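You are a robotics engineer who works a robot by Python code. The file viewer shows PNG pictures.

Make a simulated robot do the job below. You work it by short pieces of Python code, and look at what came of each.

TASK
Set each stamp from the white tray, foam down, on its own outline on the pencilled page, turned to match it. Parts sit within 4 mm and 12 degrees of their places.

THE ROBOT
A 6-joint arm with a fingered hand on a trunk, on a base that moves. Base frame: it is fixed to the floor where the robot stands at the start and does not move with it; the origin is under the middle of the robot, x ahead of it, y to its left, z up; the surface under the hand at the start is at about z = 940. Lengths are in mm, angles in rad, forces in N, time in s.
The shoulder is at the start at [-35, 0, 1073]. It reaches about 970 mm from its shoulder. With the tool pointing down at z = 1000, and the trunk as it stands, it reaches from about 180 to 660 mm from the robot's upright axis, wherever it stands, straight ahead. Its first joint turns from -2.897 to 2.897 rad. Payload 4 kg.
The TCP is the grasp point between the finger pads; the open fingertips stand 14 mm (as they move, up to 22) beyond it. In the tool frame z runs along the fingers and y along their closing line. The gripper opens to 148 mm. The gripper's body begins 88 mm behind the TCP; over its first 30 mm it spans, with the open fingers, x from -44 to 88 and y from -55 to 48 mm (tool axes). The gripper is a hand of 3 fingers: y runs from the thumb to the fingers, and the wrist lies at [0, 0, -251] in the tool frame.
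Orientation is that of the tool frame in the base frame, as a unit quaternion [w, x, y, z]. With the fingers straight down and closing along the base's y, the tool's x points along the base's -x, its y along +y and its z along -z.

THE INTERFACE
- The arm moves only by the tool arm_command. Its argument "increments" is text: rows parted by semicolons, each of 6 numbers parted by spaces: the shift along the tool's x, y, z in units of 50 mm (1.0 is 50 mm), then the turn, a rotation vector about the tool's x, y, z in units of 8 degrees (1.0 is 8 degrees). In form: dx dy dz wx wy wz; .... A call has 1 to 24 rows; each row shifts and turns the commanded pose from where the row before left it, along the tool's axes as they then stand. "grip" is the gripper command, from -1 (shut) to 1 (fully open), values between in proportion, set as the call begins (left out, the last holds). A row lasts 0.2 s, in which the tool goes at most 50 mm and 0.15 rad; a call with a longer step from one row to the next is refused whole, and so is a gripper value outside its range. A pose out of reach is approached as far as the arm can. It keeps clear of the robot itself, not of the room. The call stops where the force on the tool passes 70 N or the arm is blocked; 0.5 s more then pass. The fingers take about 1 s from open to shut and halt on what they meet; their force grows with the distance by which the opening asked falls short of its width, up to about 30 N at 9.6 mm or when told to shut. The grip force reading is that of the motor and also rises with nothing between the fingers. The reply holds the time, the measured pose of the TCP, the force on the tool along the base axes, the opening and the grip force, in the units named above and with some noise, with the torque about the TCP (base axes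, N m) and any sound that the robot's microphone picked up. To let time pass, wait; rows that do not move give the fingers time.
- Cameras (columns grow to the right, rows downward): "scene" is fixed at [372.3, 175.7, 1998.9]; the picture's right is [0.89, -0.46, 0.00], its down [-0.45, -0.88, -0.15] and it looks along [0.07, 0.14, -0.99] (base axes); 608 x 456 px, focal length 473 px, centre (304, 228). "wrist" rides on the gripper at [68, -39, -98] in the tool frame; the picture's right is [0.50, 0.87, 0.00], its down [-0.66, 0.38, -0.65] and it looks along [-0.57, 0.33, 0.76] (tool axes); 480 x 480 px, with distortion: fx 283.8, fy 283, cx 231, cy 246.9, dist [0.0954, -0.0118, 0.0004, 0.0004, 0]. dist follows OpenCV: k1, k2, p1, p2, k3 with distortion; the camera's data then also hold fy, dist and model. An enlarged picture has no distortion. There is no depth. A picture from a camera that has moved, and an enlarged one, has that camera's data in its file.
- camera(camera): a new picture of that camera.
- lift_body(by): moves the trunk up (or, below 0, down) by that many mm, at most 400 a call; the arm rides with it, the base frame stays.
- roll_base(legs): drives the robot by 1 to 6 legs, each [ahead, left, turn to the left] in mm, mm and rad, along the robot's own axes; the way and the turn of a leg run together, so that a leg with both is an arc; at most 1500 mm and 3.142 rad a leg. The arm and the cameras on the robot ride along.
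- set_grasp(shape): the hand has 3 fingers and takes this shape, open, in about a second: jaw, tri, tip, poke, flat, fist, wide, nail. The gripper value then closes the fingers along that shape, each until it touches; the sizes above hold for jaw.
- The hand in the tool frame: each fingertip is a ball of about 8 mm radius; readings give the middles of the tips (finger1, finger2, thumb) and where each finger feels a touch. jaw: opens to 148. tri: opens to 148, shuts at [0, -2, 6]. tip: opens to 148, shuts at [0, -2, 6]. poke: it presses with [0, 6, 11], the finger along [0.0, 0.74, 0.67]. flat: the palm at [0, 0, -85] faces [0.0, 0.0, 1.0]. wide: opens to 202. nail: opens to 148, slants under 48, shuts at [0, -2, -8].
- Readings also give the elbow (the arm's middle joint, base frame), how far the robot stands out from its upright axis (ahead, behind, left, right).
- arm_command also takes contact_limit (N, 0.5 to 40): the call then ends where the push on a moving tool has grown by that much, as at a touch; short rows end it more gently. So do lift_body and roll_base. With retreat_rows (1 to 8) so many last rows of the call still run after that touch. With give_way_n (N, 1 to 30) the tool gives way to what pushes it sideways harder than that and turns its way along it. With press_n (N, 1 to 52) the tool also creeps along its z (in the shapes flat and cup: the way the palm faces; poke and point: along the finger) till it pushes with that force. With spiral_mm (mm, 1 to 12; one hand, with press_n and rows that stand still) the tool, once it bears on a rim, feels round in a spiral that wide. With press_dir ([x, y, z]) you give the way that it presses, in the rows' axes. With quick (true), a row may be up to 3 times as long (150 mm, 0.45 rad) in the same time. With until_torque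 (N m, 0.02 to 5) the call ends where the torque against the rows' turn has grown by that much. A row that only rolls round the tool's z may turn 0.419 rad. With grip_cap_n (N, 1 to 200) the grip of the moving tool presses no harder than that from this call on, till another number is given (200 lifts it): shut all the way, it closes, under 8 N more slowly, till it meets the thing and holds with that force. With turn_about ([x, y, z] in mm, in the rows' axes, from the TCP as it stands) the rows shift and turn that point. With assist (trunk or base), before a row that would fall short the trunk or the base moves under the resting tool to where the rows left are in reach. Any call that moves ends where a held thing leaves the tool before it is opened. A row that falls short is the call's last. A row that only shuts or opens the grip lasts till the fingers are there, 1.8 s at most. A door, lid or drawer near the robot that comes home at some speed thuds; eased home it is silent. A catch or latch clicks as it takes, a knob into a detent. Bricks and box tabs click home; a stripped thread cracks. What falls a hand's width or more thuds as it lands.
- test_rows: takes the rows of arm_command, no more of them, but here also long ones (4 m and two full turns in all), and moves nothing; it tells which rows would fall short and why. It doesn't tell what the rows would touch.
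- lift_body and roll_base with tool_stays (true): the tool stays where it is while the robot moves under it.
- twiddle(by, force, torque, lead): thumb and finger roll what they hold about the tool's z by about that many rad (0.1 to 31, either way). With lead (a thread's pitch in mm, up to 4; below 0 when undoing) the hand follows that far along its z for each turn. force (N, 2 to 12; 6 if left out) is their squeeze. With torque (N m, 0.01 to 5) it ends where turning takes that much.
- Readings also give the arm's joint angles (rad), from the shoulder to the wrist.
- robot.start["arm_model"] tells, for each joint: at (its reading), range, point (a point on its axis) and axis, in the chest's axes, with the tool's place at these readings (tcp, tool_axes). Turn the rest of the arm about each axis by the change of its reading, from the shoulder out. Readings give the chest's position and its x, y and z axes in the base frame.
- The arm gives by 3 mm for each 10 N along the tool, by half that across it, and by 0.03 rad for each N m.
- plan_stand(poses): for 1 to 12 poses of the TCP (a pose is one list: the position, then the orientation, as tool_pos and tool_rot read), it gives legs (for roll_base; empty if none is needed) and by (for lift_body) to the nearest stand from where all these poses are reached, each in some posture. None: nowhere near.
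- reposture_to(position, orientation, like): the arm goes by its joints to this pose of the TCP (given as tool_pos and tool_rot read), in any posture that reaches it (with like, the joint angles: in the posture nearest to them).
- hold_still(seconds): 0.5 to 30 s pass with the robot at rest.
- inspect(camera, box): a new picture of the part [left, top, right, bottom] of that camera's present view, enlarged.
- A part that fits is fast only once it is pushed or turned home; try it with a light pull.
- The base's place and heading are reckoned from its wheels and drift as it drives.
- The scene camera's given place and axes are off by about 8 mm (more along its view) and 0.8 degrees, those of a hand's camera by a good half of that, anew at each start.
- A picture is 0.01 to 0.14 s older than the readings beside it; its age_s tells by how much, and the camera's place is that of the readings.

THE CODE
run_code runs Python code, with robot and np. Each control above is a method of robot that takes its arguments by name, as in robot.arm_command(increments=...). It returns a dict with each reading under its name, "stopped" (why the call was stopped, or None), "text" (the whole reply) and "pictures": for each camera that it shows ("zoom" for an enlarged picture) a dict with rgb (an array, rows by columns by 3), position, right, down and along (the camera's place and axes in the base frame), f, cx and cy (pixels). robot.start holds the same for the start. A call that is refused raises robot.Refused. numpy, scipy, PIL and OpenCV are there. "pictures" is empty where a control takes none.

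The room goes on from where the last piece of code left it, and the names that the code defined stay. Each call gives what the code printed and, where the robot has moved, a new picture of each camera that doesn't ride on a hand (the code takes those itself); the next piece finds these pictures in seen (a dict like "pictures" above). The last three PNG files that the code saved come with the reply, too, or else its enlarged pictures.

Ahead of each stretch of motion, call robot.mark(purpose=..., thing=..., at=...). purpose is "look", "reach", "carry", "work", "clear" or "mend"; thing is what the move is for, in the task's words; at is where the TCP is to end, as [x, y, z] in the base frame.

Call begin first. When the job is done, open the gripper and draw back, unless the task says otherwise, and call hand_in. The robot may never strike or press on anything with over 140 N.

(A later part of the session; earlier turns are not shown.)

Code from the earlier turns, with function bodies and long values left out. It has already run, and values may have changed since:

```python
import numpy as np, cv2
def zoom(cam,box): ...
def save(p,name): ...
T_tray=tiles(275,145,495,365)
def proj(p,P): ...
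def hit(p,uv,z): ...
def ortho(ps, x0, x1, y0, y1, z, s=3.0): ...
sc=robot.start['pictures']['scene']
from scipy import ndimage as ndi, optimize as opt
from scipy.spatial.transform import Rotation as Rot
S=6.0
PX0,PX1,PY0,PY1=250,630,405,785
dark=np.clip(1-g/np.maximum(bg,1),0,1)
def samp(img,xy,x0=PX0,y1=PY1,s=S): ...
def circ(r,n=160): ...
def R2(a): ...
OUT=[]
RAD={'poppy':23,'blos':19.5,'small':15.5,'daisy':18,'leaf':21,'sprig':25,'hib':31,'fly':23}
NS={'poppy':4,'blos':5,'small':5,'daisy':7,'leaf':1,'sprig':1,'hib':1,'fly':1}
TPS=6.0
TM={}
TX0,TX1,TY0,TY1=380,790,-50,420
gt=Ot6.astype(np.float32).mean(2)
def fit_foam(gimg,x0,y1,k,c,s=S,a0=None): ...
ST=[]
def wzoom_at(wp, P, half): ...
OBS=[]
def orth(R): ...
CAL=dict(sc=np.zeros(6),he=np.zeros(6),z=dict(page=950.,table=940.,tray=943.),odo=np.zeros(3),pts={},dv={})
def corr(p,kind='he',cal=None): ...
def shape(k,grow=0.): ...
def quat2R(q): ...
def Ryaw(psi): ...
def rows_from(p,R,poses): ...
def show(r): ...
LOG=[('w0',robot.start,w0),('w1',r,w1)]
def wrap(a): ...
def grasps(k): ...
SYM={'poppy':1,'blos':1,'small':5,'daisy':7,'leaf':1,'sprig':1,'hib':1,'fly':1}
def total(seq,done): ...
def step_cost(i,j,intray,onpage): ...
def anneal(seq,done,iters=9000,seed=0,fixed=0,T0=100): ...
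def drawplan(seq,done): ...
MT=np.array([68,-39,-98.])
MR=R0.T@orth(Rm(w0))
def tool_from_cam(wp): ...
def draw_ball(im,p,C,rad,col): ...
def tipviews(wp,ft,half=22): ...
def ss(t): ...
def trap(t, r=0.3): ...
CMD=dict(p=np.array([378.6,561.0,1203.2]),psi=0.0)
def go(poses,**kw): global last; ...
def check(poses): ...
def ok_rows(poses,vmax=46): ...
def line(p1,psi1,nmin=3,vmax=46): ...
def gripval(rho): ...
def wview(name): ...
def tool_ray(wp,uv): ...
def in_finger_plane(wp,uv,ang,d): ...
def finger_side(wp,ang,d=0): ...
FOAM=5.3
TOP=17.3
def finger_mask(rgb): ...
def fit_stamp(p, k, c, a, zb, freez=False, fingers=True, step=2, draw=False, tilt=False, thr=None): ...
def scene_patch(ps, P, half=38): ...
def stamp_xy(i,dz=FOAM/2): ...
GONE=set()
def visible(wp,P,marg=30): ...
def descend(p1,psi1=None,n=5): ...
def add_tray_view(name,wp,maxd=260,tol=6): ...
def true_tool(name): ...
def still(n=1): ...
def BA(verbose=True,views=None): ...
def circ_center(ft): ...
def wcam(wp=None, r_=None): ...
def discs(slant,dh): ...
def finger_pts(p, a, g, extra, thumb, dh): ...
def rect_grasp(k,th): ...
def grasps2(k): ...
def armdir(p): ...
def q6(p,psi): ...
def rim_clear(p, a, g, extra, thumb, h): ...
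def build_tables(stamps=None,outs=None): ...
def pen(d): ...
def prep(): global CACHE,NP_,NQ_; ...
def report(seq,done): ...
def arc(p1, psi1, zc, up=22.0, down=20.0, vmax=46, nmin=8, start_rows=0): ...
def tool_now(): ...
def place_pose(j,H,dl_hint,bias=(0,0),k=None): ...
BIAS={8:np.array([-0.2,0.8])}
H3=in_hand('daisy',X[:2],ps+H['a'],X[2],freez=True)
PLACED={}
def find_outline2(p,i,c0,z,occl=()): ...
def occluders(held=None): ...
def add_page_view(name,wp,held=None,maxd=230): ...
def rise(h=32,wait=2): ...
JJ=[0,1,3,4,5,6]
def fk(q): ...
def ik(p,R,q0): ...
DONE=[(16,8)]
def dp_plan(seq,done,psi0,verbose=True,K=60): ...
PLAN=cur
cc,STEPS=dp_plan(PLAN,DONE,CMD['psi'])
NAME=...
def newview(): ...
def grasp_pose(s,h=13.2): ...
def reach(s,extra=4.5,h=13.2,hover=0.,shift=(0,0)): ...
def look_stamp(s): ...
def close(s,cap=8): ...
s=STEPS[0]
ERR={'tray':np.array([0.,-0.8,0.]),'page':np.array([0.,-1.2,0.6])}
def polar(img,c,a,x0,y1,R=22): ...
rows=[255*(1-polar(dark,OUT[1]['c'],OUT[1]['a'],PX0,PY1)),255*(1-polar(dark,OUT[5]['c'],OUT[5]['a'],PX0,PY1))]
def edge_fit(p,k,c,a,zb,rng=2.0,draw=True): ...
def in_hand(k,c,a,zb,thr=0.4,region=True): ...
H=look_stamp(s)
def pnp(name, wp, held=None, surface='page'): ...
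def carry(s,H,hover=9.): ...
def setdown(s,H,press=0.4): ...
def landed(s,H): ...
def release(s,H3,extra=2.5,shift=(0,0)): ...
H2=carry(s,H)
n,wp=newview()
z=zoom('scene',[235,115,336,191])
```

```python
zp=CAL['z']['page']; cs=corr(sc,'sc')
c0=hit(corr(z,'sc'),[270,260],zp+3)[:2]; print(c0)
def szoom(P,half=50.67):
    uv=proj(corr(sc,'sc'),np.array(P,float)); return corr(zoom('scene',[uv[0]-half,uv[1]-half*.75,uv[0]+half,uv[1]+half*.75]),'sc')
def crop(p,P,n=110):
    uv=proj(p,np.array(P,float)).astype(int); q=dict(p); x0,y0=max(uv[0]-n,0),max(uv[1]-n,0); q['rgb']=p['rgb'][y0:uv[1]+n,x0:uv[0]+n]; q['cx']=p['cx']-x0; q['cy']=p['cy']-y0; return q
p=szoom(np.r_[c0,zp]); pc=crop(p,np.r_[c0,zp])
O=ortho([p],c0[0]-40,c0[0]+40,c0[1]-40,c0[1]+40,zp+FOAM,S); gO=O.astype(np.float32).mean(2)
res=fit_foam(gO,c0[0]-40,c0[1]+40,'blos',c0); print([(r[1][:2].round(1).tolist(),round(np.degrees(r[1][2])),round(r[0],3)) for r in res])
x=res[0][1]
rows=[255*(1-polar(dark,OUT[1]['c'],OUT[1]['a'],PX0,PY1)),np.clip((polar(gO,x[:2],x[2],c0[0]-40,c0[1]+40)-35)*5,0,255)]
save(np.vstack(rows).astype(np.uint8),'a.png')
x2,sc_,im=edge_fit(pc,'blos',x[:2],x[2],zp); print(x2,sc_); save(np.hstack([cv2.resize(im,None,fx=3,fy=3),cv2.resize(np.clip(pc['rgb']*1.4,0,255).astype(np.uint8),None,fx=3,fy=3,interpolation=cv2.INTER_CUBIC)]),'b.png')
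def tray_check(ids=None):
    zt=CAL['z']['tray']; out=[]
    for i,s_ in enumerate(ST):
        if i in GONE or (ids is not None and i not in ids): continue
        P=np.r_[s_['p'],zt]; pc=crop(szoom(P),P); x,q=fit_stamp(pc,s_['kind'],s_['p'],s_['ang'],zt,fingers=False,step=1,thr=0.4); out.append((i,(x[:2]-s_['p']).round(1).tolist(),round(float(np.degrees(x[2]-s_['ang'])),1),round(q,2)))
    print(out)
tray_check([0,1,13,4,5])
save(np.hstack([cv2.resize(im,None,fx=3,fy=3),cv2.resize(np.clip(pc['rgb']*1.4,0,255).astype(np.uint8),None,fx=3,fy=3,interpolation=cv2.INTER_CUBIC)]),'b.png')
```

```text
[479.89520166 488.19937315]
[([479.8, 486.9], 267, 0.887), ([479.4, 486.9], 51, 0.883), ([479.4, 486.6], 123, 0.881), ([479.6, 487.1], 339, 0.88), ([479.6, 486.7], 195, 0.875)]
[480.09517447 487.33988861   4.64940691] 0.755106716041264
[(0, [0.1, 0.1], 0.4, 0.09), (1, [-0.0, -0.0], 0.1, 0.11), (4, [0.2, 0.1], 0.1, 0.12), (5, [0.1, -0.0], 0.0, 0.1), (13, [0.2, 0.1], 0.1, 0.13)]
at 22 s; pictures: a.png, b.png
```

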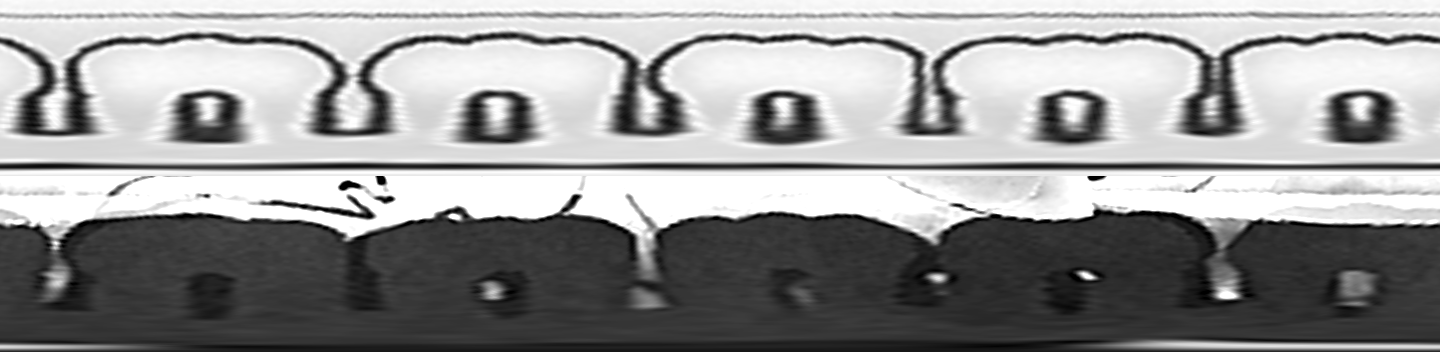

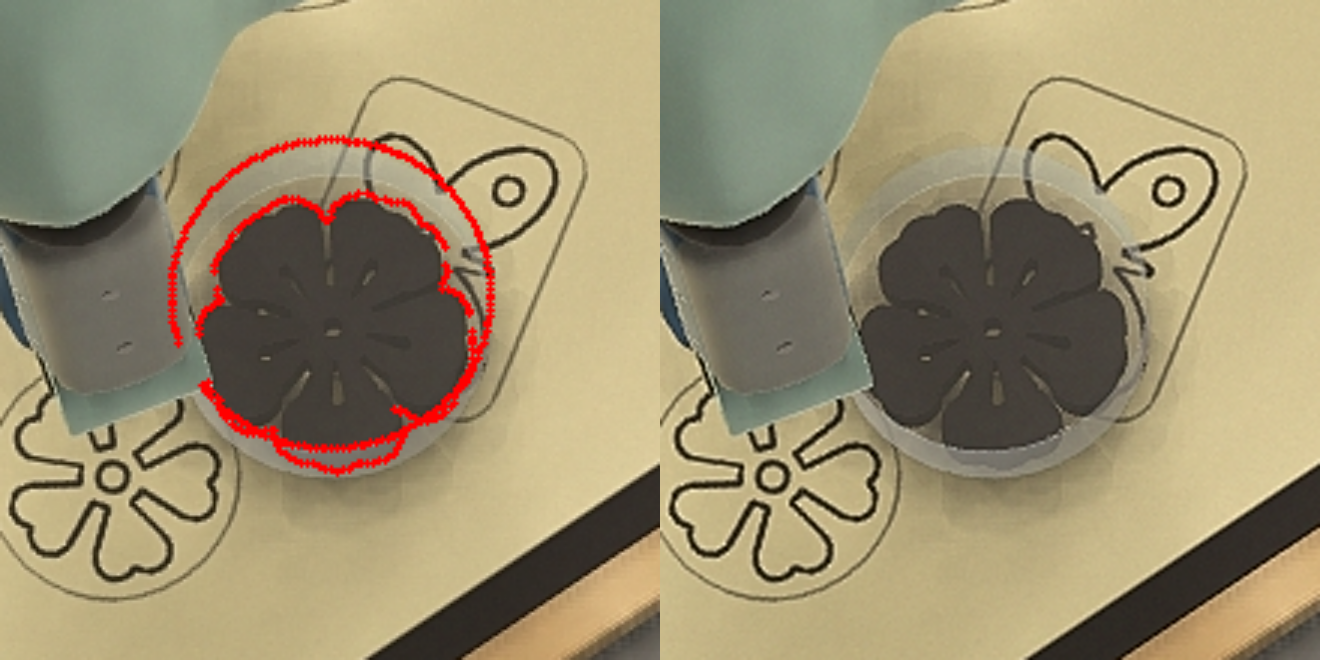

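```python
p=szoom(np.r_[c0,zp]); pc=crop(p,np.r_[c0,zp]); print(p['age_s'])
x3,sc_,im=edge_fit(pc,'blos',x2[:2],x2[2],zp); print(x3,sc_)
save(np.hstack([cv2.resize(im,None,fx=3,fy=3),cv2.resize(np.clip(pc['rgb']*1.4,0,255).astype(np.uint8),None,fx=3,fy=3,interpolation=cv2.INTER_CUBIC)]),'b.png')
wp=robot.camera(camera='wrist')['pictures']['wrist']; print(wp['position'],LOG[-1][2]['position'])
pw=corr(wzoom_at(corr(wp),np.r_[x3[:2],zp+8],45)); im=np.clip(pw['rgb']*1.4,0,255).astype(np.uint8); im2=im.copy()
for h in (FOAM,TOP):
    for q_ in proj(pw,np.c_[circ(20)+x3[:2],np.full(160,zp+h)]): cv2.circle(im,(int(q_[0]),int(q_[1])),1,(255,0,0),-1)
save(np.hstack([im,im2]),'a.png')
```

```text
0.077
[480.092094   487.33294425   4.65005914] 0.7524564821637315
[ 461.1  592.3 1100.6] [ 461.1  592.3 1100.6]
at 22 s; pictures: b.png, a.png
```

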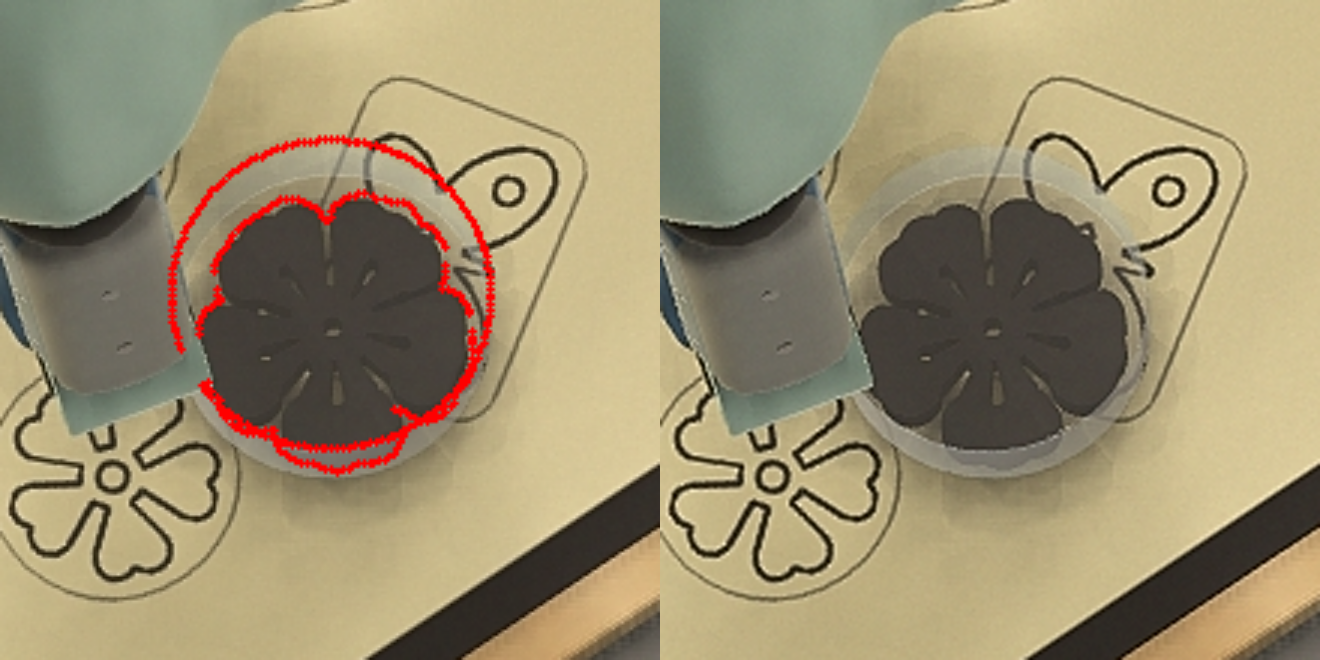

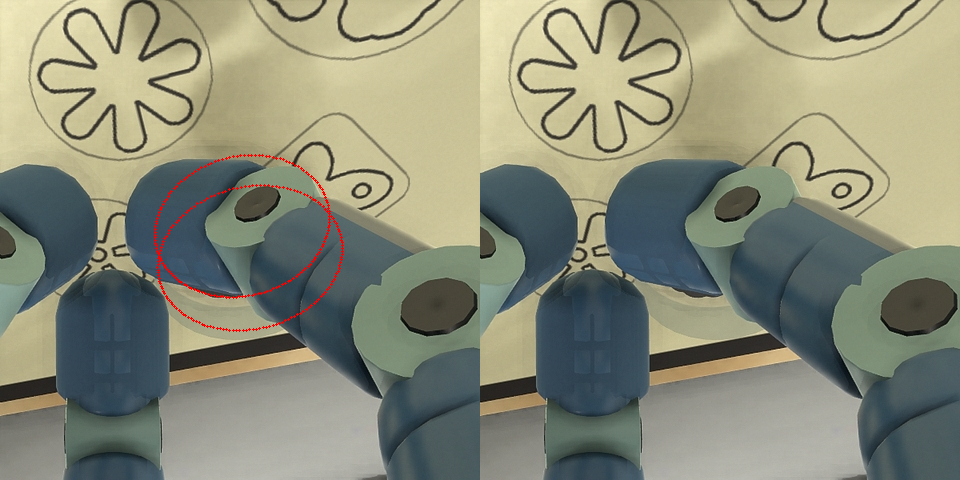

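```python
def sync_cmd():
    import re
    def tipsat(inc):
        t=robot.test_rows(increments=inc)['text']; m=re.search(r'\(base frame\): (\[\[.*\]\])',t); return np.array(eval(m.group(1))).mean(0)
    c=tipsat('0 0 0 0 0 0'); X=(tipsat('30 0 0 0 0 0')-tipsat('-30 0 0 0 0 0'))/3000; Y=(tipsat('0 30 0 0 0 0')-tipsat('0 -30 0 0 0 0'))/3000
    R=orth(np.array([X,Y,np.cross(X,Y)]).T); p=c-R@np.mean(last['fingertips'],axis=0); return p,R
p_,R_=sync_cmd(); print(p_,R_.round(4),last['tool_pos'],quat2R(last['tool_rot']).round(4))
def turn_test(p,k,c,a,zb,n):
    # residual of the foam's outline, edge by edge, for each of the n petal turns
    g=cv2.GaussianBlur(np.log(p['rgb'].astype(np.float32).mean(2)+15),(0,0),0.7); t=TM[k]; ok=~finger_mask(p['rgb'])
    cn=max(cv2.findContours((cv2.resize(t['sd'],None,fx=4,fy=4,interpolation=cv2.INTER_CUBIC)>0).astype(np.uint8),cv2.RETR_EXTERNAL,cv2.CHAIN_APPROX_NONE)[0],key=len)[:,0].astype(float)
    cn=(ndi.gaussian_filter1d(cn,4,axis=0,mode='wrap')[::8]+.5)/4-.5; F=np.c_[cn[:,0]-t['n'],t['n']-cn[:,1]]/TPS; TF=np.roll(F,-1,0)-np.roll(F,1,0)
    NF=np.c_[TF[:,1],-TF[:,0]]; NF/=np.linalg.norm(NF,axis=1)[:,None]; sdv=lambda q:ndi.map_coordinates(t['sd'],[t['n']-q[:,1]*TPS,t['n']+q[:,0]*TPS],order=1,mode='nearest')
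    NF*=np.sign(sdv(F-NF*.4)-sdv(F+NF*.4))[:,None]; out=[]
    for m in range(n):
        x=np.r_[c,a+m*2*np.pi/n]; grow=0
        for it in range(4):
            Q=R2(x[2]); vl=Q.T@((x[:2]-p['position'][:2])/(p['position'][2]-zb)); hF=np.where(NF@vl>0,FOAM,0.6); free=np.ones(len(F),bool)
            for hh in np.linspace(0,FOAM,6): free&=sdv(F+NF*.7+(hF-hh)[:,None]*vl)<0
            s_=np.arange(-1.2,1.21,.1); W=(F[:,None]+NF[:,None]*(s_[None,:,None]+grow))@Q.T+x[:2]
            uv=proj(p,np.concatenate([W,np.broadcast_to((zb+hF)[:,None,None],W.shape[:2]+(1,))],-1))-.5
            v=ndi.map_coordinates(g,[uv[...,1],uv[...,0]],order=1); d=np.gradient(v,axis=1); d=np.clip(d-0.5*d.max(1,keepdims=True),0,None); e=(d*s_).sum(1)/(d.sum(1)+1e-9)
            good=free&(v[:,-1]-v[:,0]>0.25)&ndi.map_coordinates(ok,[uv[:,12,1],uv[:,12,0]],order=0)
            N=NF@Q.T; Fw=F@Q.T; A=np.c_[N,Fw[:,0]*N[:,1]-Fw[:,1]*N[:,0],np.ones(len(N)),NF@vl>0][good]; b=e[good]; w_=np.ones(len(b))
            for _ in range(5): y=np.linalg.lstsq(A*w_[:,None],b*w_,rcond=None)[0]; r_=b-A@y; w_=1/np.sqrt(np.maximum(abs(r_),0.05))
            x=x+y[:3]; grow+=y[3]*0.5
        out.append((round(float(np.degrees(x[2]))%360),round(float(np.median(abs(r_))),3),round(float(np.mean(np.minimum(abs(r_),.4))),3)))
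    return out
for i in (11,12,9,10): print(i,turn_test(corr(scene_patch(T_tray,np.r_[ST[i]['c'],945]),'sc'),ST[i]['kind'],ST[i]['p'],ST[i]['ang'],CAL['z']['tray'],NS[ST[i]['kind']]))
print('fallen',turn_test(pc,'blos',x3[:2],x3[2],zp,5)); save(pc,'a.png')
```

```text
[ 453.36257296  515.51911384 1001.27021992] [[ 0.5966  0.8025  0.0072]
 [ 0.8025 -0.5966 -0.0049]
 [ 0.0003  0.0087 -1.    ]] [453.7, 514.4, 1001.8] [[ 0.5964  0.8027  0.0054]
 [ 0.8027 -0.5964 -0.0018]
 [ 0.0018  0.0054 -1.    ]]
11 [(152, 0.082, 0.113), (224, 0.214, 0.218), (296, 0.292, 0.259), (8, 0.277, 0.255), (80, 0.216, 0.219)]
12 [(31, 0.055, 0.085), (103, 0.182, 0.207), (175, 0.3, 0.259), (247, 0.285, 0.253), (319, 0.177, 0.199)]
9 [(29, 0.086, 0.109), (119, 0.221, 0.23), (209, 0.34, 0.28), (299, 0.259, 0.241)]
10 [(141, 0.103, 0.133), (231, 0.217, 0.23), (320, 0.262, 0.247), (50, 0.263, 0.241)]
fallen [(266, 0.217, 0.226), (339, 0.255, 0.246), (51, 0.179, 0.204), (123, 0.069, 0.116), (195, 0.227, 0.228)]
at 22 s; pictures: scene, a.png
```

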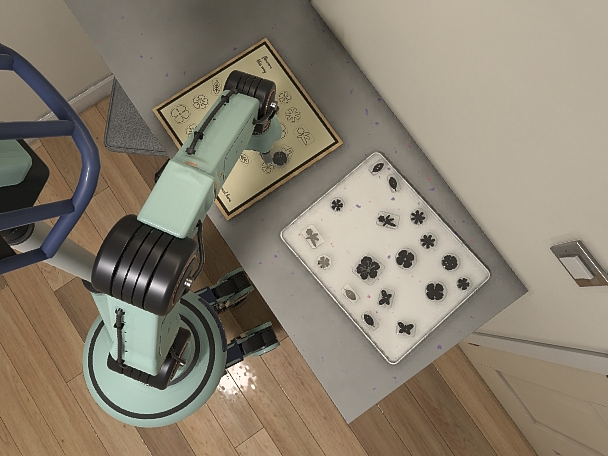

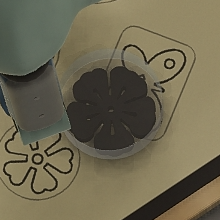

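```python
def go(poses,**kw):
    global last
    inc=rows_from(CMD['p'],CMD.get('R',Ryaw(CMD['psi'])),[(p,Ryaw(a)) for p,a in poses])
    last=robot.arm_command(increments=inc,**kw); CMD.pop('R',None)
    if last['stopped'] is None: CMD['p']=np.array(poses[-1][0],float); CMD['psi']=poses[-1][1]
    else:
        print('STOPPED',last['stopped']); resync(poses)
    return last
def resync(poses=None):
    p_,R_=sync_cmd(); v=R_@[0,1,0]; a=np.arctan2(v[1],v[0])-np.pi/2; ref_=-(last['joint angles'][6]-armdir(p_)+1.569)
    CMD.update(p=p_,R=R_,psi=ref_+wrap(a-ref_)); print('resync',p_.round(1),np.degrees(CMD['psi']).round(1))
def check(poses):
    r=robot.test_rows(increments=rows_from(CMD['p'],CMD.get('R',Ryaw(CMD['psi'])),[(p,Ryaw(a)) for p,a in poses])); return r['text'].split('\n')[0]
resync()
zp=CAL['z']['page']; cF=x3[:2].copy(); aF=np.radians(123); tgt=np.r_[cF,zp+18.5]; p0=CMD['p'].copy(); a0=CMD['psi']
t=np.arange(1,8)/7; poses=[(np.r_[p0[:2]+(tgt[:2]-ERR['page'][:2]*0-p0[:2])*u,p0[2]+(tgt[2]-p0[2])*v],a0) for u,v in zip(ss(t/0.5),ss((t-0.4)/0.6))]
print(np.array([p for p,a in poses]).round(1),check(poses))
robot.mark(purpose='mend',thing='five-petal blossom stamp that slipped onto the page',at=[float(v) for v in tgt])
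go(poses,grip=gripval(34.5)); show(last); print(np.array(last['tool_pos'])-tgt)
H0=in_hand('blos',cF,aF,zp); print(H0['X'],np.degrees(H0['ang']),H0['t'],H0['q']); save(H0['im'],'a.png')
```

```text
resync [ 453.4  515.5 1001.3] -126.6
[[ 458.7  509.9 1001.3]
 [ 469.6  498.4 1001.3]
 [ 478.6  488.9 1001.1]
 [ 480.1  487.3  995. ]
 [ 480.1  487.3  984.4]
 [ 480.1  487.3  974.3]
 [ 480.1  487.3  969.8]] every row is in reach
{'stopped': None, 'time_s': 23.8, 'tool_pos': [477.1, 488.3, 969.1], 'tool_rot': [0.0, 0.893, 0.45, -0.001], 'ft_force': [0.1, 0.4, -0.3], 'width': 52.0, 'grasp_force': 0.0, 'fingertips': [[29.0, 16.6, 5.8], [-29.7, 16.9, 5.5], [0.7, -35.2, 6.1]]}
[-2.992094    0.96705575 -0.70216778]
[478.3638731  488.53122648 951.30216778] 120.49823706571027 [ 0.9696109   0.89426938 17.79533112] 0.5599460007237931
at 24 s; pictures: scene, a.png
```

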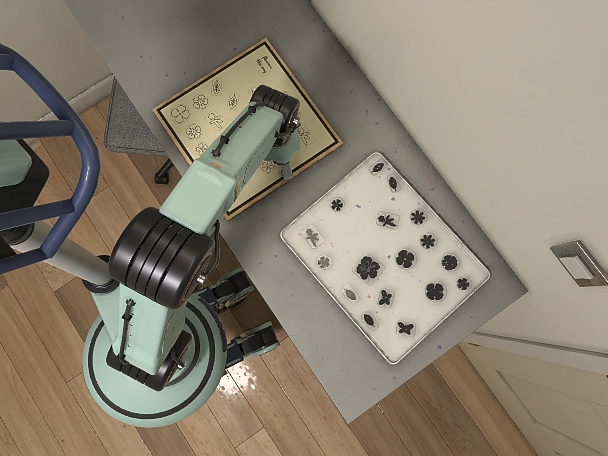

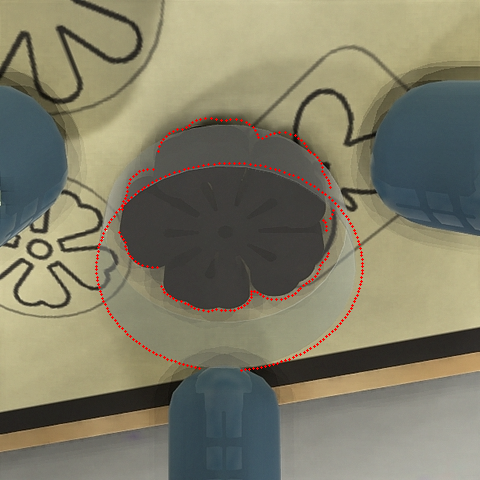

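```python
go(still(1),grip=-1,grip_cap_n=12); print(last['text'])
H=in_hand('blos',H0['X'][:2],H0['ang'],zp); print(H['X'],np.degrees(H['ang']),H['t'],H['q']); save(H['im'],'a.png')
```

```text
time_s: 25.3
tool_pos: [477.0, 488.1, 969.1]
tool_rot: [0.0, 0.893, 0.45, 0.0]
ft_force: [-0.6, 0.2, 0.8]
mean force: [-0.06, 0.07, 0.32]
ft_torque: [-0.01, -0.01, 0.0]
width: 36.7
grasp_force: 11.9
shape: jaw
fingertips: [[21.7, 13.1, 4.3], [-22.0, 13.7, 5.5], [0.5, -24.0, 4.8]]
touch: [[18.1, 9.5, 5.2], [-16.9, 9.9, 5.7], [-0.6, -18.2, 4.9]]
joint angles: [-0.609, 0.253, 0.0, 1.841, -0.12, 0.913, 1.312]
elbow: [245.1, 307.0, 1403.3]
joints allow a turn about the tool's z of: [1.571, -4.189]
trunk travel left (down, up): [-225.0, 92.0]
robot x, y, heading: [114.0, 232.1, 0.003]
stands out: [428.0, 302.0, 365.0, 260.0]
chest position: [48.6, 232.4, 1077.3]
chest axes: [[0.9857, -0.002, -0.1686], [0.002, 1.0, 0.0], [0.1686, -0.0003, 0.9857]]
[478.26958467 487.56741684 951.30216778] 121.22884122700098 [ 0.32731774  1.33729322 17.79783222] 0.615215269024576
at 25 s; pictures: scene, a.png
```

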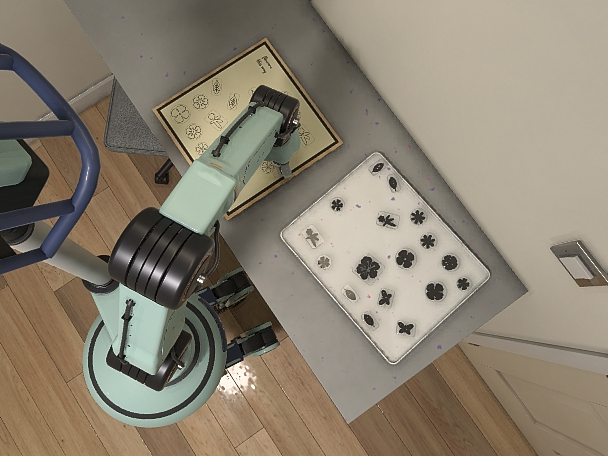

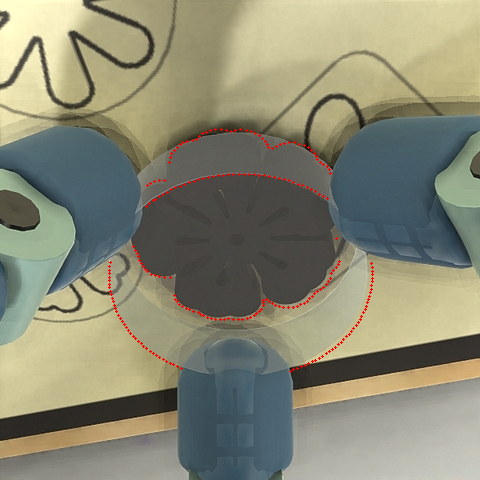

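```python
s=dict(STEPS[0]); s['dl']=np.radians(-27)
H2=carry(s,H); show(last); print(last.get('touch')); save(H2['im'],'a.png')
```

```text
Traceback (most recent call last):
  File "code56", line 3, in <module>
    H2=carry(s,H); show(last); print(last.get('touch')); save(H2['im'],'a.png')
  File "code49", line 15, in carry
    poses=arc(pt+[0,0,hover]-ERR['page'],psi,zc,down=max(22-hover,4)); t=check(poses); assert t.startswith('every'),t
                                                                                              ~~~~~~~~~~~~^^^^^^^^^
AssertionError: would fall short: row 8 (row 8: the arm would meet the robot's body; short by 15.0 mm and 0.035 rad; another posture of the arm reaches the last pose; with assist the robot looks for a place from which the rows are in reach)
at 25 s; pictures: scene
```

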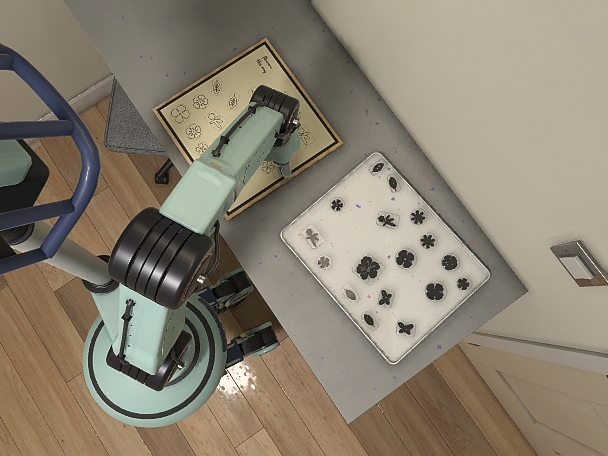

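```python
pt,psi=place_pose(5,H,s['dl']); print(pt,np.degrees(psi))
poses=arc(pt+[0,0,9],psi,1005,down=13); print(np.array([np.r_[p,np.degrees(a)] for p,a in poses]).round(1))
def test1(p,psi):
    r=robot.test_rows(increments=rows_from(CMD['p'],Ryaw(CMD['psi']),[(np.array(p,float),Ryaw(psi))])); return r['text'].split('\n')[0]
for j in (5,0,10,1,6,11,2):
    for z_ in (970,1005):
        print(j,z_,ik(np.r_[OUT[j]['p'],z_],Ryaw(-1.5),last['joint angles'])[JJ].round(2),[test1(np.r_[OUT[j]['p'],z_],np.radians(a))[:110] for a in (-60,-153)])
```

```text
[331.40445674 637.77195235 969.1       ] -154.1398189508002
[[ 480.1  487.3  978.9 -126.6]
 [ 479.4  488.   995.9 -126.7]
 [ 464.6  503.  1005.  -129.5]
 [ 437.9  530.1 1005.  -134.4]
 [ 409.8  558.4 1005.  -139.6]
 [ 381.8  586.8 1005.  -144.8]
 [ 354.1  614.9 1005.  -149.9]
 [ 334.5  634.7 1000.8 -153.6]
 [ 331.4  637.8  991.6 -154.1]
 [ 331.4  637.8  982.3 -154.1]
 [ 331.4  637.8  978.1 -154.1]]
5 970 [-1.07  0.32  1.83 -0.19  0.92  1.1 ] ['every row is in reach', 'every row is in reach']
5 1005 [-1.08  0.27  1.79 -0.18  1.01  1.09] ["would fall short: row 1 (row 1: the arm would meet the robot's body; short by 18.0 mm and 0.105 rad; the last ", "would fall short: row 1 (row 1: the arm would meet the robot's body; short by 16.0 mm and 0.035 rad; the last "]
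0 970 [-1.13  0.42  1.67 -0.18  0.99  1.16] ['every row is in reach', 'every row is in reach']
0 1005 [-1.14  0.38  1.62 -0.18  1.07  1.15] ['every row is in reach', 'every row is in reach']
10 970 [-1.01  0.22  1.97 -0.19  0.87  1.06] ['every row is in reach', 'every row is in reach']
10 1005 [-1.03  0.17  1.92 -0.18  0.97  1.05] ["would fall short: row 1 (row 1: the arm would meet the robot's body; short by 6.0 mm and 0.035 rad; the last p", "would fall short: row 1 (row 1: the arm would meet the robot's body; short by 5.0 mm and 0.017 rad; the last p"]
1 970 [-1.05  0.49  1.54 -0.17  1.04  1.06] ['every row is in reach', 'every row is in reach']
1 1005 [-1.06  0.45  1.49 -0.16  1.12  1.05] ['every row is in reach', 'every row is in reach']
6 970 [-0.97  0.38  1.7  -0.17  0.97  0.98] ['every row is in reach', 'every row is in reach']
6 1005 [-0.98  0.34  1.65 -0.16  1.06  0.98] ['every row is in reach', 'every row is in reach']
11 970 [-0.91  0.25  1.9  -0.17  0.9   0.94] ['every row is in reach', 'every row is in reach']
11 1005 [-0.92  0.2   1.85 -0.16  0.99  0.93] ['every row is in reach', 'every row is in reach']
2 970 [-0.99  0.59  1.34 -0.16  1.12  0.98] ['every row is in reach', 'every row is in reach']
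2 1005 [-1.    0.56  1.29 -0.15  1.2   0.97] ['every row is in reach', 'every row is in reach']
at 25 s; pictures: scene
```

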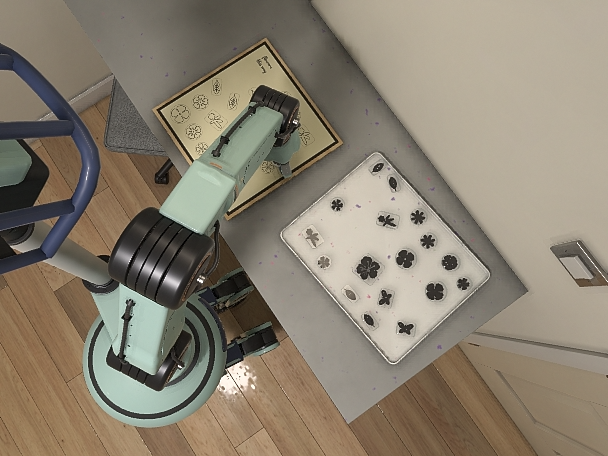

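```python
for j in (5,10,0):
    for dx in (0,6,15):
        zs=[z_ for z_ in range(976,1012,4) if test1(np.r_[OUT[j]['p']+[dx,0],z_],np.radians(-150)).startswith('every')]
        print(j,dx,zs)
```

```text
5 0 [976, 980, 984, 988, 992]
5 6 [976, 980, 984, 988, 992, 996, 1000, 1004]
5 15 [976, 980, 984, 988, 992, 996, 1000, 1004, 1008]
10 0 [976]
10 6 [976, 980, 984, 988, 992, 996, 1000, 1004, 1008]
10 15 [976, 980, 984, 988, 992, 996, 1000, 1004, 1008]
0 0 [976, 980, 984, 988, 992, 996, 1000, 1004, 1008]
0 6 [976, 980, 984, 988, 992, 996, 1000, 1004, 1008]
0 15 [976, 980, 984, 988, 992, 996, 1000, 1004, 1008]
at 25 s; pictures: scene
```

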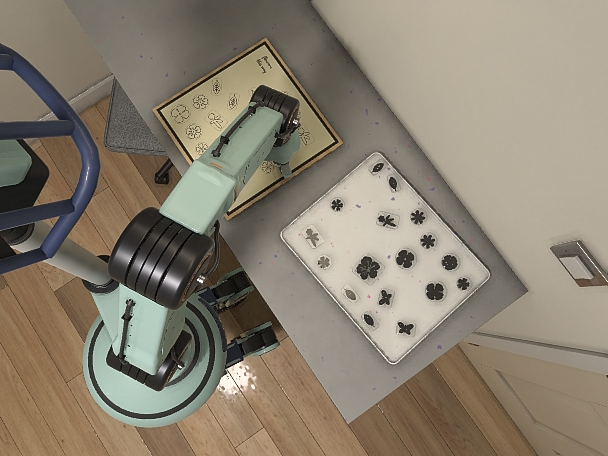

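```python
def carry(s,H,hover=9.,zc=None,up=22.,down=None):
    j=s['j']; pt,psi=place_pose(j,H,s['dl'],BIAS.get(j,(0,0))); assert abs(q6(pt,psi))<2.9
    zc=zc or CAL['z']['page']+H['t'][2]+32
    poses=arc(pt+[0,0,hover]-ERR['page'],psi,zc,up=up,down=max(22-hover,4) if down is None else down); t=check(poses); assert t.startswith('every'),t
    robot.mark(purpose='carry',thing=NAME[H['k']],at=[float(v) for v in pt])
    GONE.add(s['i']); go(poses); assert last['stopped'] is None
    tp,tR,ps=tool_now(); X=tp+tR@H['t']; H2=in_hand(H['k'],X[:2],ps+H['a'],X[2])
    print('carry rows',len(poses),'read-cmd',(tp-CMD['p']).round(1),'F',last['ft_force'],'width',last['width'],'slip',(H2['t']-H['t']).round(2),np.degrees(H2['a']-H['a']).round(1),'q',round(H2['q'],2))
    print('   tips',last['fingertips'],'touch',last.get('touch'))
    return H2
H2=carry(s,H,zc=989,up=8,down=3); save(H2['im'],'a.png')
```

```text
carry rows 9 read-cmd [-1.3 -0.6 -0.3] F [0.1, -0.6, -0.4] width 36.7 slip [ 0.08 -0.92  0.  ] 15.4 q 0.61
   tips [[21.7, 13.1, 4.3], [-22.0, 13.7, 5.5], [0.5, -24.0, 4.8]] touch [[18.3, 9.6, 5.4], [-17.0, 9.7, 4.6], [1.0, -19.0, 5.3]]
at 28 s; pictures: scene, a.png
```

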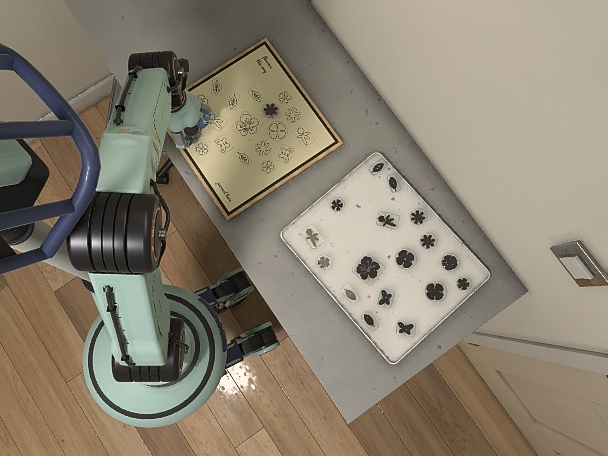

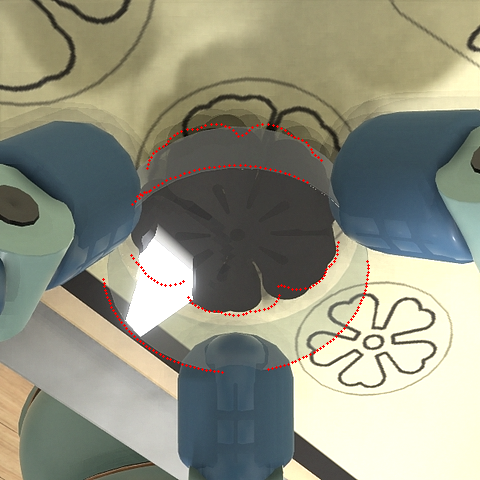

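```python
def refit(H):
    tp,tR,ps=tool_now(); X=tp+tR@H['t']; A=in_hand(H['k'],X[:2],ps+H['a'],X[2],region=False)
    if A['q']<0.55:
        B=in_hand(H['k'],X[:2],ps+H['a'],X[2]); 
        if B['q']>A['q']+0.03: A=B
    return A
H2=refit(H); print((H2['t']-H['t']).round(2),np.degrees(H2['a']-H['a']).round(1),H2['q'])
def landed(s,H):
    j=s['j']; n,wp=newview(); tt,ps_=pnp(n,wp,H); tp,tR,ps=tool_now(); X=tp+tR@H['t']; dz=tt[2]-tp[2]
    H3=in_hand(H['k'],X[:2],ps+H['a'],CAL['z']['page']-dz,region=False); off=H3['X'][:2]+(tt-tp)[:2]-OUT[j]['p']
    da=np.degrees(wrap((H3['ang']-OUT[j]['ang'])*SYM[H['k']])/SYM[H['k']])
    print('landed F',last['ft_force'],'foam height',(X[2]+dz-CAL['z']['page']).round(1),'offset',off.round(2),'by hand',(X[:2]+(tt-tp)[:2]-OUT[j]['p']).round(2),'angle',da.round(1),'q',round(H3['q'],2))
    H3['off']=off; H3['da']=da; H3['h']=X[2]+dz-CAL['z']['page']; return H3
assert abs(H2['a']-H['a'])<0.07
H3=setdown(s,H2); save(np.hstack([H2['im'],H3['im']]),'a.png')
```

```text
[-0.31 -0.68  0.  ] 2.5 0.6882699647863908
[(0, [0.89, 0.18], 0.89, 1.0), (1, [0.55, 0.22], 0.95, 0.58), (6, [0.39, 0.5], 0.93, 0.93), (10, [0.8, 1.28], 0.95, 0.68)]
final move [ 2.4 -1.  -9.5] -2.6
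[(0, [-0.28, -0.07], 0.92, 0.97), (1, [-0.38, -0.03], 0.97, 0.6), (6, [-0.45, -0.02], 0.92, 0.89), (10, [-0.38, 0.29], 0.98, 0.84)]
landed F [1.7, 0.0, 1.8] foam height 0.1 offset [1.45 0.4 ] by hand [0.94 0.24] angle -2.0 q 0.65
at 29 s; pictures: scene, a.png
```

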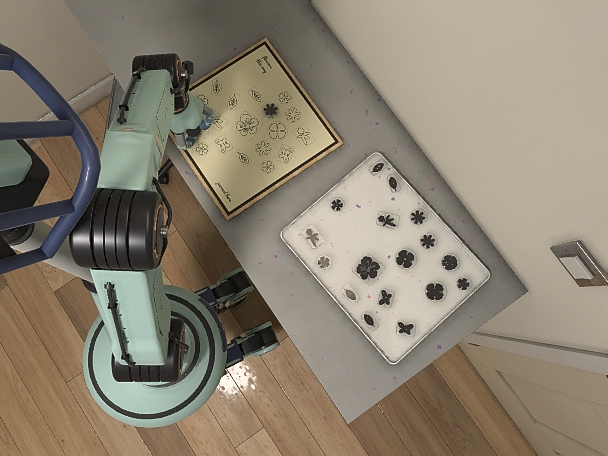

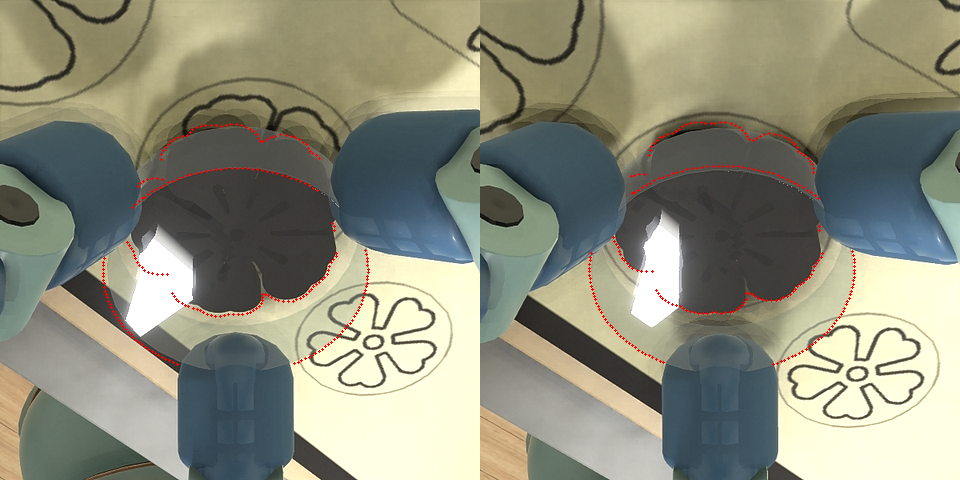

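```python
def release(s,H3,extra=2.5,shift=(0,0),path=((0,0,6),(0,0,20),(0,0,30))):
    j=s['j']; p0=CMD['p']+np.r_[shift,0]; poses=[(p0,CMD['psi'])]*2+[(p0+np.array(u),CMD['psi']) for u in path]
    t=check(poses); assert t.startswith('every'),t
    robot.mark(purpose='clear',thing=NAME[H3['k']],at=[float(v) for v in poses[-1][0]])
    go(poses,grip=gripval(s['g'][2]+extra+0.2)); assert last['stopped'] is None
    PLACED[j]=np.r_[OUT[j]['p']+H3['off'],H3['ang']]; DONE.append((s['i'],j))
    n,wp=newview(); tt,ps_=pnp(n,wp); tp,tR,ps=tool_now(); d=tt-tp
    H4=in_hand(H3['k'],PLACED[j][:2]-d[:2],H3['ang'],CAL['z']['page']-d[2],region=False); off=H4['X'][:2]+d[:2]-OUT[j]['p']
    print('released: offset',off.round(2),'angle',np.degrees(wrap((H4['ang']-OUT[j]['ang'])*SYM[H3['k']])/SYM[H3['k']]).round(1),'q',round(H4['q'],2),'tips',np.linalg.norm(np.array(last['fingertips'])[:,:2],axis=1).round(1))
    PLACED[j]=np.r_[OUT[j]['p']+off,H4['ang']]; OUT[j]['real']=PLACED[j][:2]; return H4
H4=release(s,H3,extra=3.5,path=((0,0,6),(1,0,19),(10,0,29))); save(H4['im'],'a.png')
```

```text
[(0, [-0.5, -0.54], 0.98, 1.0), (1, [-0.2, -0.44], 0.99, 0.78), (6, [-0.09, -0.76], 0.97, 0.96), (9, [0.21, -0.9], 0.98, 0.58), (10, [-0.34, -0.93], 0.99, 0.93)]
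released: offset [1.39 0.33] angle -0.7 q 0.7 tips [31.6 32.  31. ]
at 31 s; pictures: scene, a.png
```

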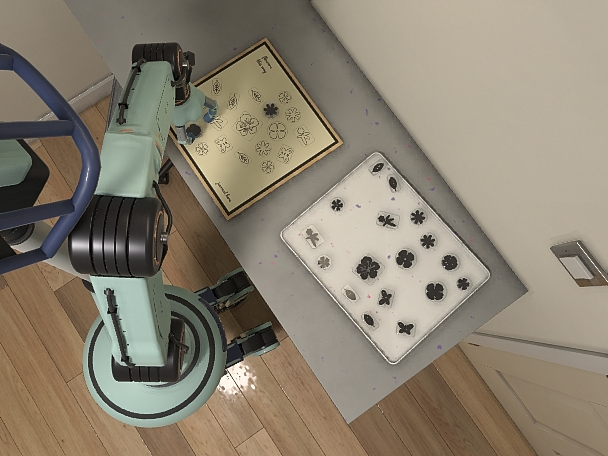

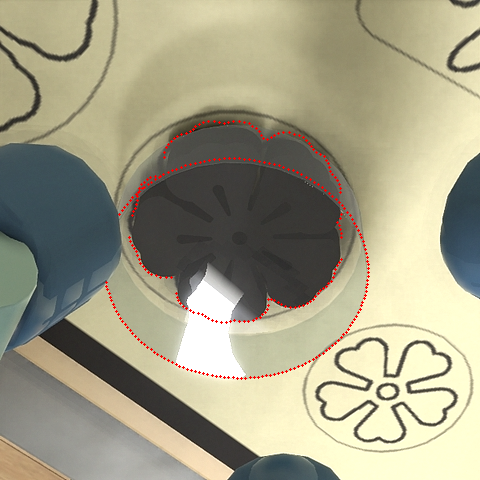

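```python
BA(verbose=False); print(CAL['z'],(MR@CAL['he'][:3]).round(2))
DH=4.0; TAB=build_tables(); prep()
PLAN=[t for t in PLAN if t not in DONE]
for t in [(2,4),(4,6)]: PLAN.remove(t); PLAN.insert(0,t)
cc,STEPS=dp_plan(PLAN,DONE,CMD['psi'])
def approach(s,extra=4.5,h=12.5,hover=18.,shift=(0,0),zc=None):
    tgt=grasp_pose(s,h)+np.r_[shift,0]; p1=tgt-ERR['tray']+[0,0,hover]
    poses=arc(p1,s['psi'],zc or max(CMD['p'][2]+4,1002),up=0,down=6); t=check(poses); assert t.startswith('every'),t
    robot.mark(purpose='reach',thing=NAME[ST[s['i']]['kind']],at=[float(v) for v in tgt])
    go(poses,grip=gripval(s['g'][2]+extra+0.4)); assert last['stopped'] is None
    tp,tR,ps=tool_now()
    print('reach rows',len(poses),'read-cmd',(tp-CMD['p']).round(1),'yaw',np.degrees(ps-s['psi']).round(1),'tips',np.linalg.norm(np.array(last['fingertips'])[:,:2],axis=1).round(1))
    return look_stamp(s)
def sink(s,H0,h=12.5,shift=(0,0),guard=None):
    st=ST[s['i']]; tp,tR,ps=tool_now(); c=0.5*(H0['X'][:2]+st['p']) if H0['q']>0.55 and np.linalg.norm(H0['X'][:2]-st['p'])<3 else st['p']
    want=np.r_[c+R2(st['ang'])@s['g'][1]+shift,CAL['z']['tray']+h+6]; tgt=CMD['p']+want-tp
    go(descend(tgt,CMD['psi']+s['psi']-ps,3),**({'contact_limit':guard} if guard else {})); tp,tR,ps=tool_now(); e=tp-want
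    print('at grasp: err',e.round(1),'h',(h+e[2]).round(1),'F',last['ft_force'],last.get('touch')); return e
def close(s,cap=12):
    go(still(1),grip=-1,grip_cap_n=cap)
    print('closed: width',last['width'],'force',last['grasp_force'],'F',last['ft_force'],'tips',last['fingertips'],'touch',last.get('touch'))
    return look_stamp(s)
s=STEPS[0]; H0=approach(s); e=sink(s,H0); assert np.linalg.norm(e[:2])<3 and abs(e[2])<2
H=close(s); save(np.hstack([H0['im'],H['im']]),'a.png')
```

```text
{'page': np.float64(951.3562963047102), 'table': np.float64(940.4541850506006), 'tray': np.float64(944.3616132491244)} [0.42 0.01 2.34]
4 6 sprig th 90 thumb 0 reachturn -14 psi -171 turn 15 tray 23.9 rim 8.4 page 11.6 cost 1.8
2 4 leaf th 100 thumb 0 reachturn 2 psi -154 turn -8 tray 4.4 rim 1.2 page 20.5 cost 14.1
1 2 leaf th 145 thumb 1 reachturn -34 psi -196 turn 161 tray 0.2 rim 0.5 page 13.5 cost 57.3
0 14 leaf th 200 thumb 2 reachturn -57 psi -92 turn -84 tray 99.0 rim 1.0 page 40.5 cost 19.3
18 15 daisy th 21 thumb 0 reachturn 22 psi -154 turn 31 tray 7.4 rim 18.3 page 6.4 cost 0.7
3 3 leaf th 200 thumb 1 reachturn 0 psi -123 turn 133 tray 2.4 rim -3.4 page 5.3 cost 125.1
12 1 blos th 87 thumb 1 reachturn -43 psi -32 turn -31 tray 7.1 rim 12.5 page 5.9 cost 1.5
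13 18 small th 105 thumb 1 reachturn -57 psi -120 turn 0 tray 99.0 rim 6.6 page 3.3 cost 2.5
10 13 poppy th 63 thumb 2 reachturn -66 psi -186 turn 184 tray 6.2 rim 21.0 page 13.1 cost 13.4
15 10 small th 39 thumb 1 reachturn -43 psi -45 turn 47 tray 99.0 rim 6.0 page 9.2 cost 0.8
8 9 hib th 30 thumb 2 reachturn 23 psi 24 turn 4 tray 5.5 rim 46.2 page 3.7 cost 3.0
14 7 small th 6 thumb 1 reachturn -63 psi -35 turn 35 tray 99.0 rim 5.0 page 4.6 cost 1.2
9 0 poppy th 84 thumb 1 reachturn -37 psi -37 turn -29 tray 30.6 rim 79.4 page 5.7 cost 1.4
17 12 daisy th 30 thumb 2 reachturn -12 psi -78 turn -26 tray 11.4 rim 11.0 page -0.6 cost 51.1
5 16 sprig th 155 thumb 0 reachturn 37 psi -67 turn -41 tray 99.0 rim 60.7 page 4.5 cost 3.3
6 11 fly th 10 thumb 1 reachturn 15 psi -93 turn 48 tray 18.5 rim 45.9 page 4.3 cost 4.2
7 17 fly th 5 thumb 2 reachturn -17 psi -62 turn -101 tray 99.0 rim 10.6 page 1.0 cost 23.8
reach rows 12 read-cmd [-0.3 -0.9  0.6] yaw 0.3 tips [31.6 32.5 32.9]
stamp minus map [-0.47  0.08] -0.2 in tool [-0.08  4.11 37.15] q 0.85
at grasp: err [ 0.3 -0.8 -1.7] h 10.8 F [-0.1, -1.0, -0.4] None
closed: width 37.7 force 12.3 F [0.5, -0.2, 0.2] tips [[21.2, 12.2, 5.0], [-23.2, 12.2, 5.6], [-0.3, -24.1, 4.6]] touch [[15.3, 10.2, 4.4], [-17.5, 12.3, 5.2], [0.3, -18.7, 4.7]]
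stamp minus map [ 0.08 -0.66] -2.9 in tool [ 0.22  4.33 16.45] q 0.66
at 36 s; pictures: scene, a.png
```

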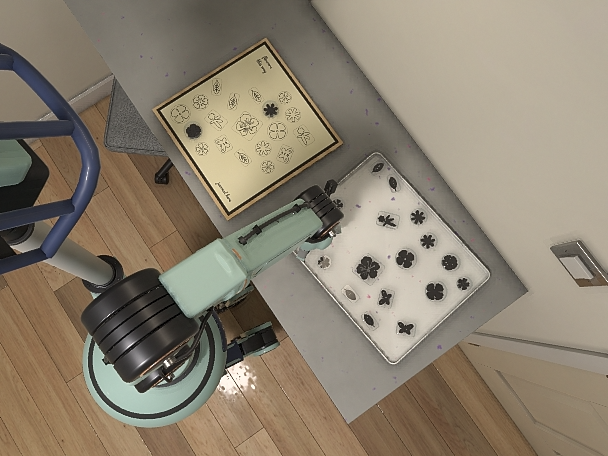

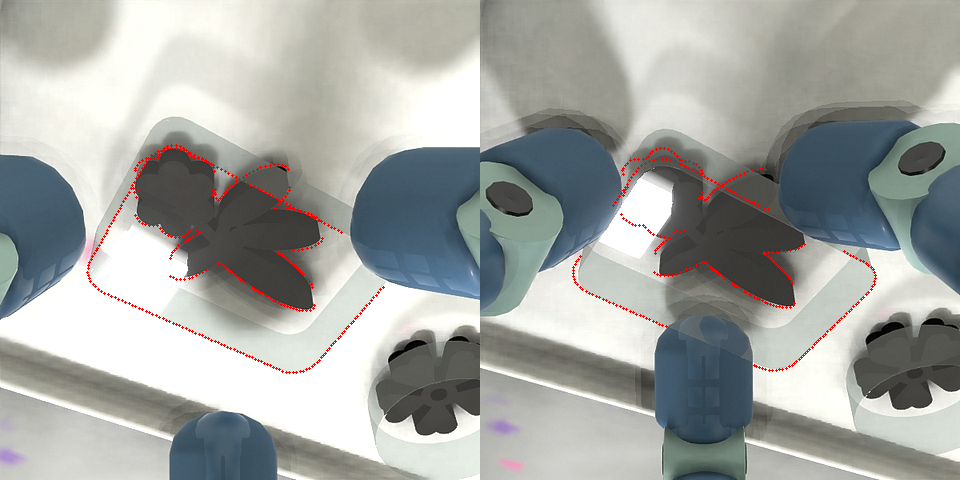

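```python
def carry(s,H,hover=9.,zc=None,up=22.,down=None):
    j=s['j']; pt,psi=place_pose(j,H,s['dl'],BIAS.get(j,(0,0))); assert abs(q6(pt,psi))<2.9
    zc=zc or CAL['z']['page']+H['t'][2]+32
    poses=arc(pt+[0,0,hover]-ERR['page'],psi,zc,up=up,down=max(22-hover,4) if down is None else down); t=check(poses); assert t.startswith('every'),t
    robot.mark(purpose='carry',thing=NAME[H['k']],at=[float(v) for v in pt])
    GONE.add(s['i']); go(poses); assert last['stopped'] is None
    tp,tR,ps=tool_now(); H2=refit(H)
    print('carry rows',len(poses),'read-cmd',(tp-CMD['p']).round(1),'F',last['ft_force'],'width',last['width'],'slip',(H2['t']-H['t']).round(2),np.degrees(H2['a']-H['a']).round(1),'q',round(H2['q'],2))
    print('   tips',last['fingertips'],'touch',last.get('touch'))
    return H2
H2=carry(s,H); save(H2['im'],'a.png'); assert np.linalg.norm(H2['t']-H['t'])<1.5 and abs(H2['a']-H['a'])<0.07 and H2['q']>0.55
H3=setdown(s,H2); save(np.hstack([H2['im'],H3['im']]),'a.png')
```

```text
carry rows 15 read-cmd [ 0.8  0.9 -1.5] F [-0.5, 1.3, -0.2] width 32.4 slip [-1.82  6.88 -0.  ] 3.7 q 0.76
   tips [[17.0, 6.9, 3.7], [-19.1, 8.8, 4.3], [0.3, -15.6, 2.3]] touch [[14.5, 6.8, 4.1], [-17.0, 8.5, 4.1], [-0.4, -12.4, 1.5]]
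Traceback (most recent call last):
  File "code63", line 12, in <module>
    H2=carry(s,H); save(H2['im'],'a.png'); assert np.linalg.norm(H2['t']-H['t'])<1.5 and abs(H2['a']-H['a'])<0.07 and H2['q']>0.55
                                                  ^^^^^^^^^^^^^^^^^^^^^^^^^^^^^^^^^^^^^^^^^^^^^^^^^^^^^^^^^^^^^^^^^^^^^^^^^^^^^^^^
AssertionError
at 39 s; pictures: scene, a.png
```

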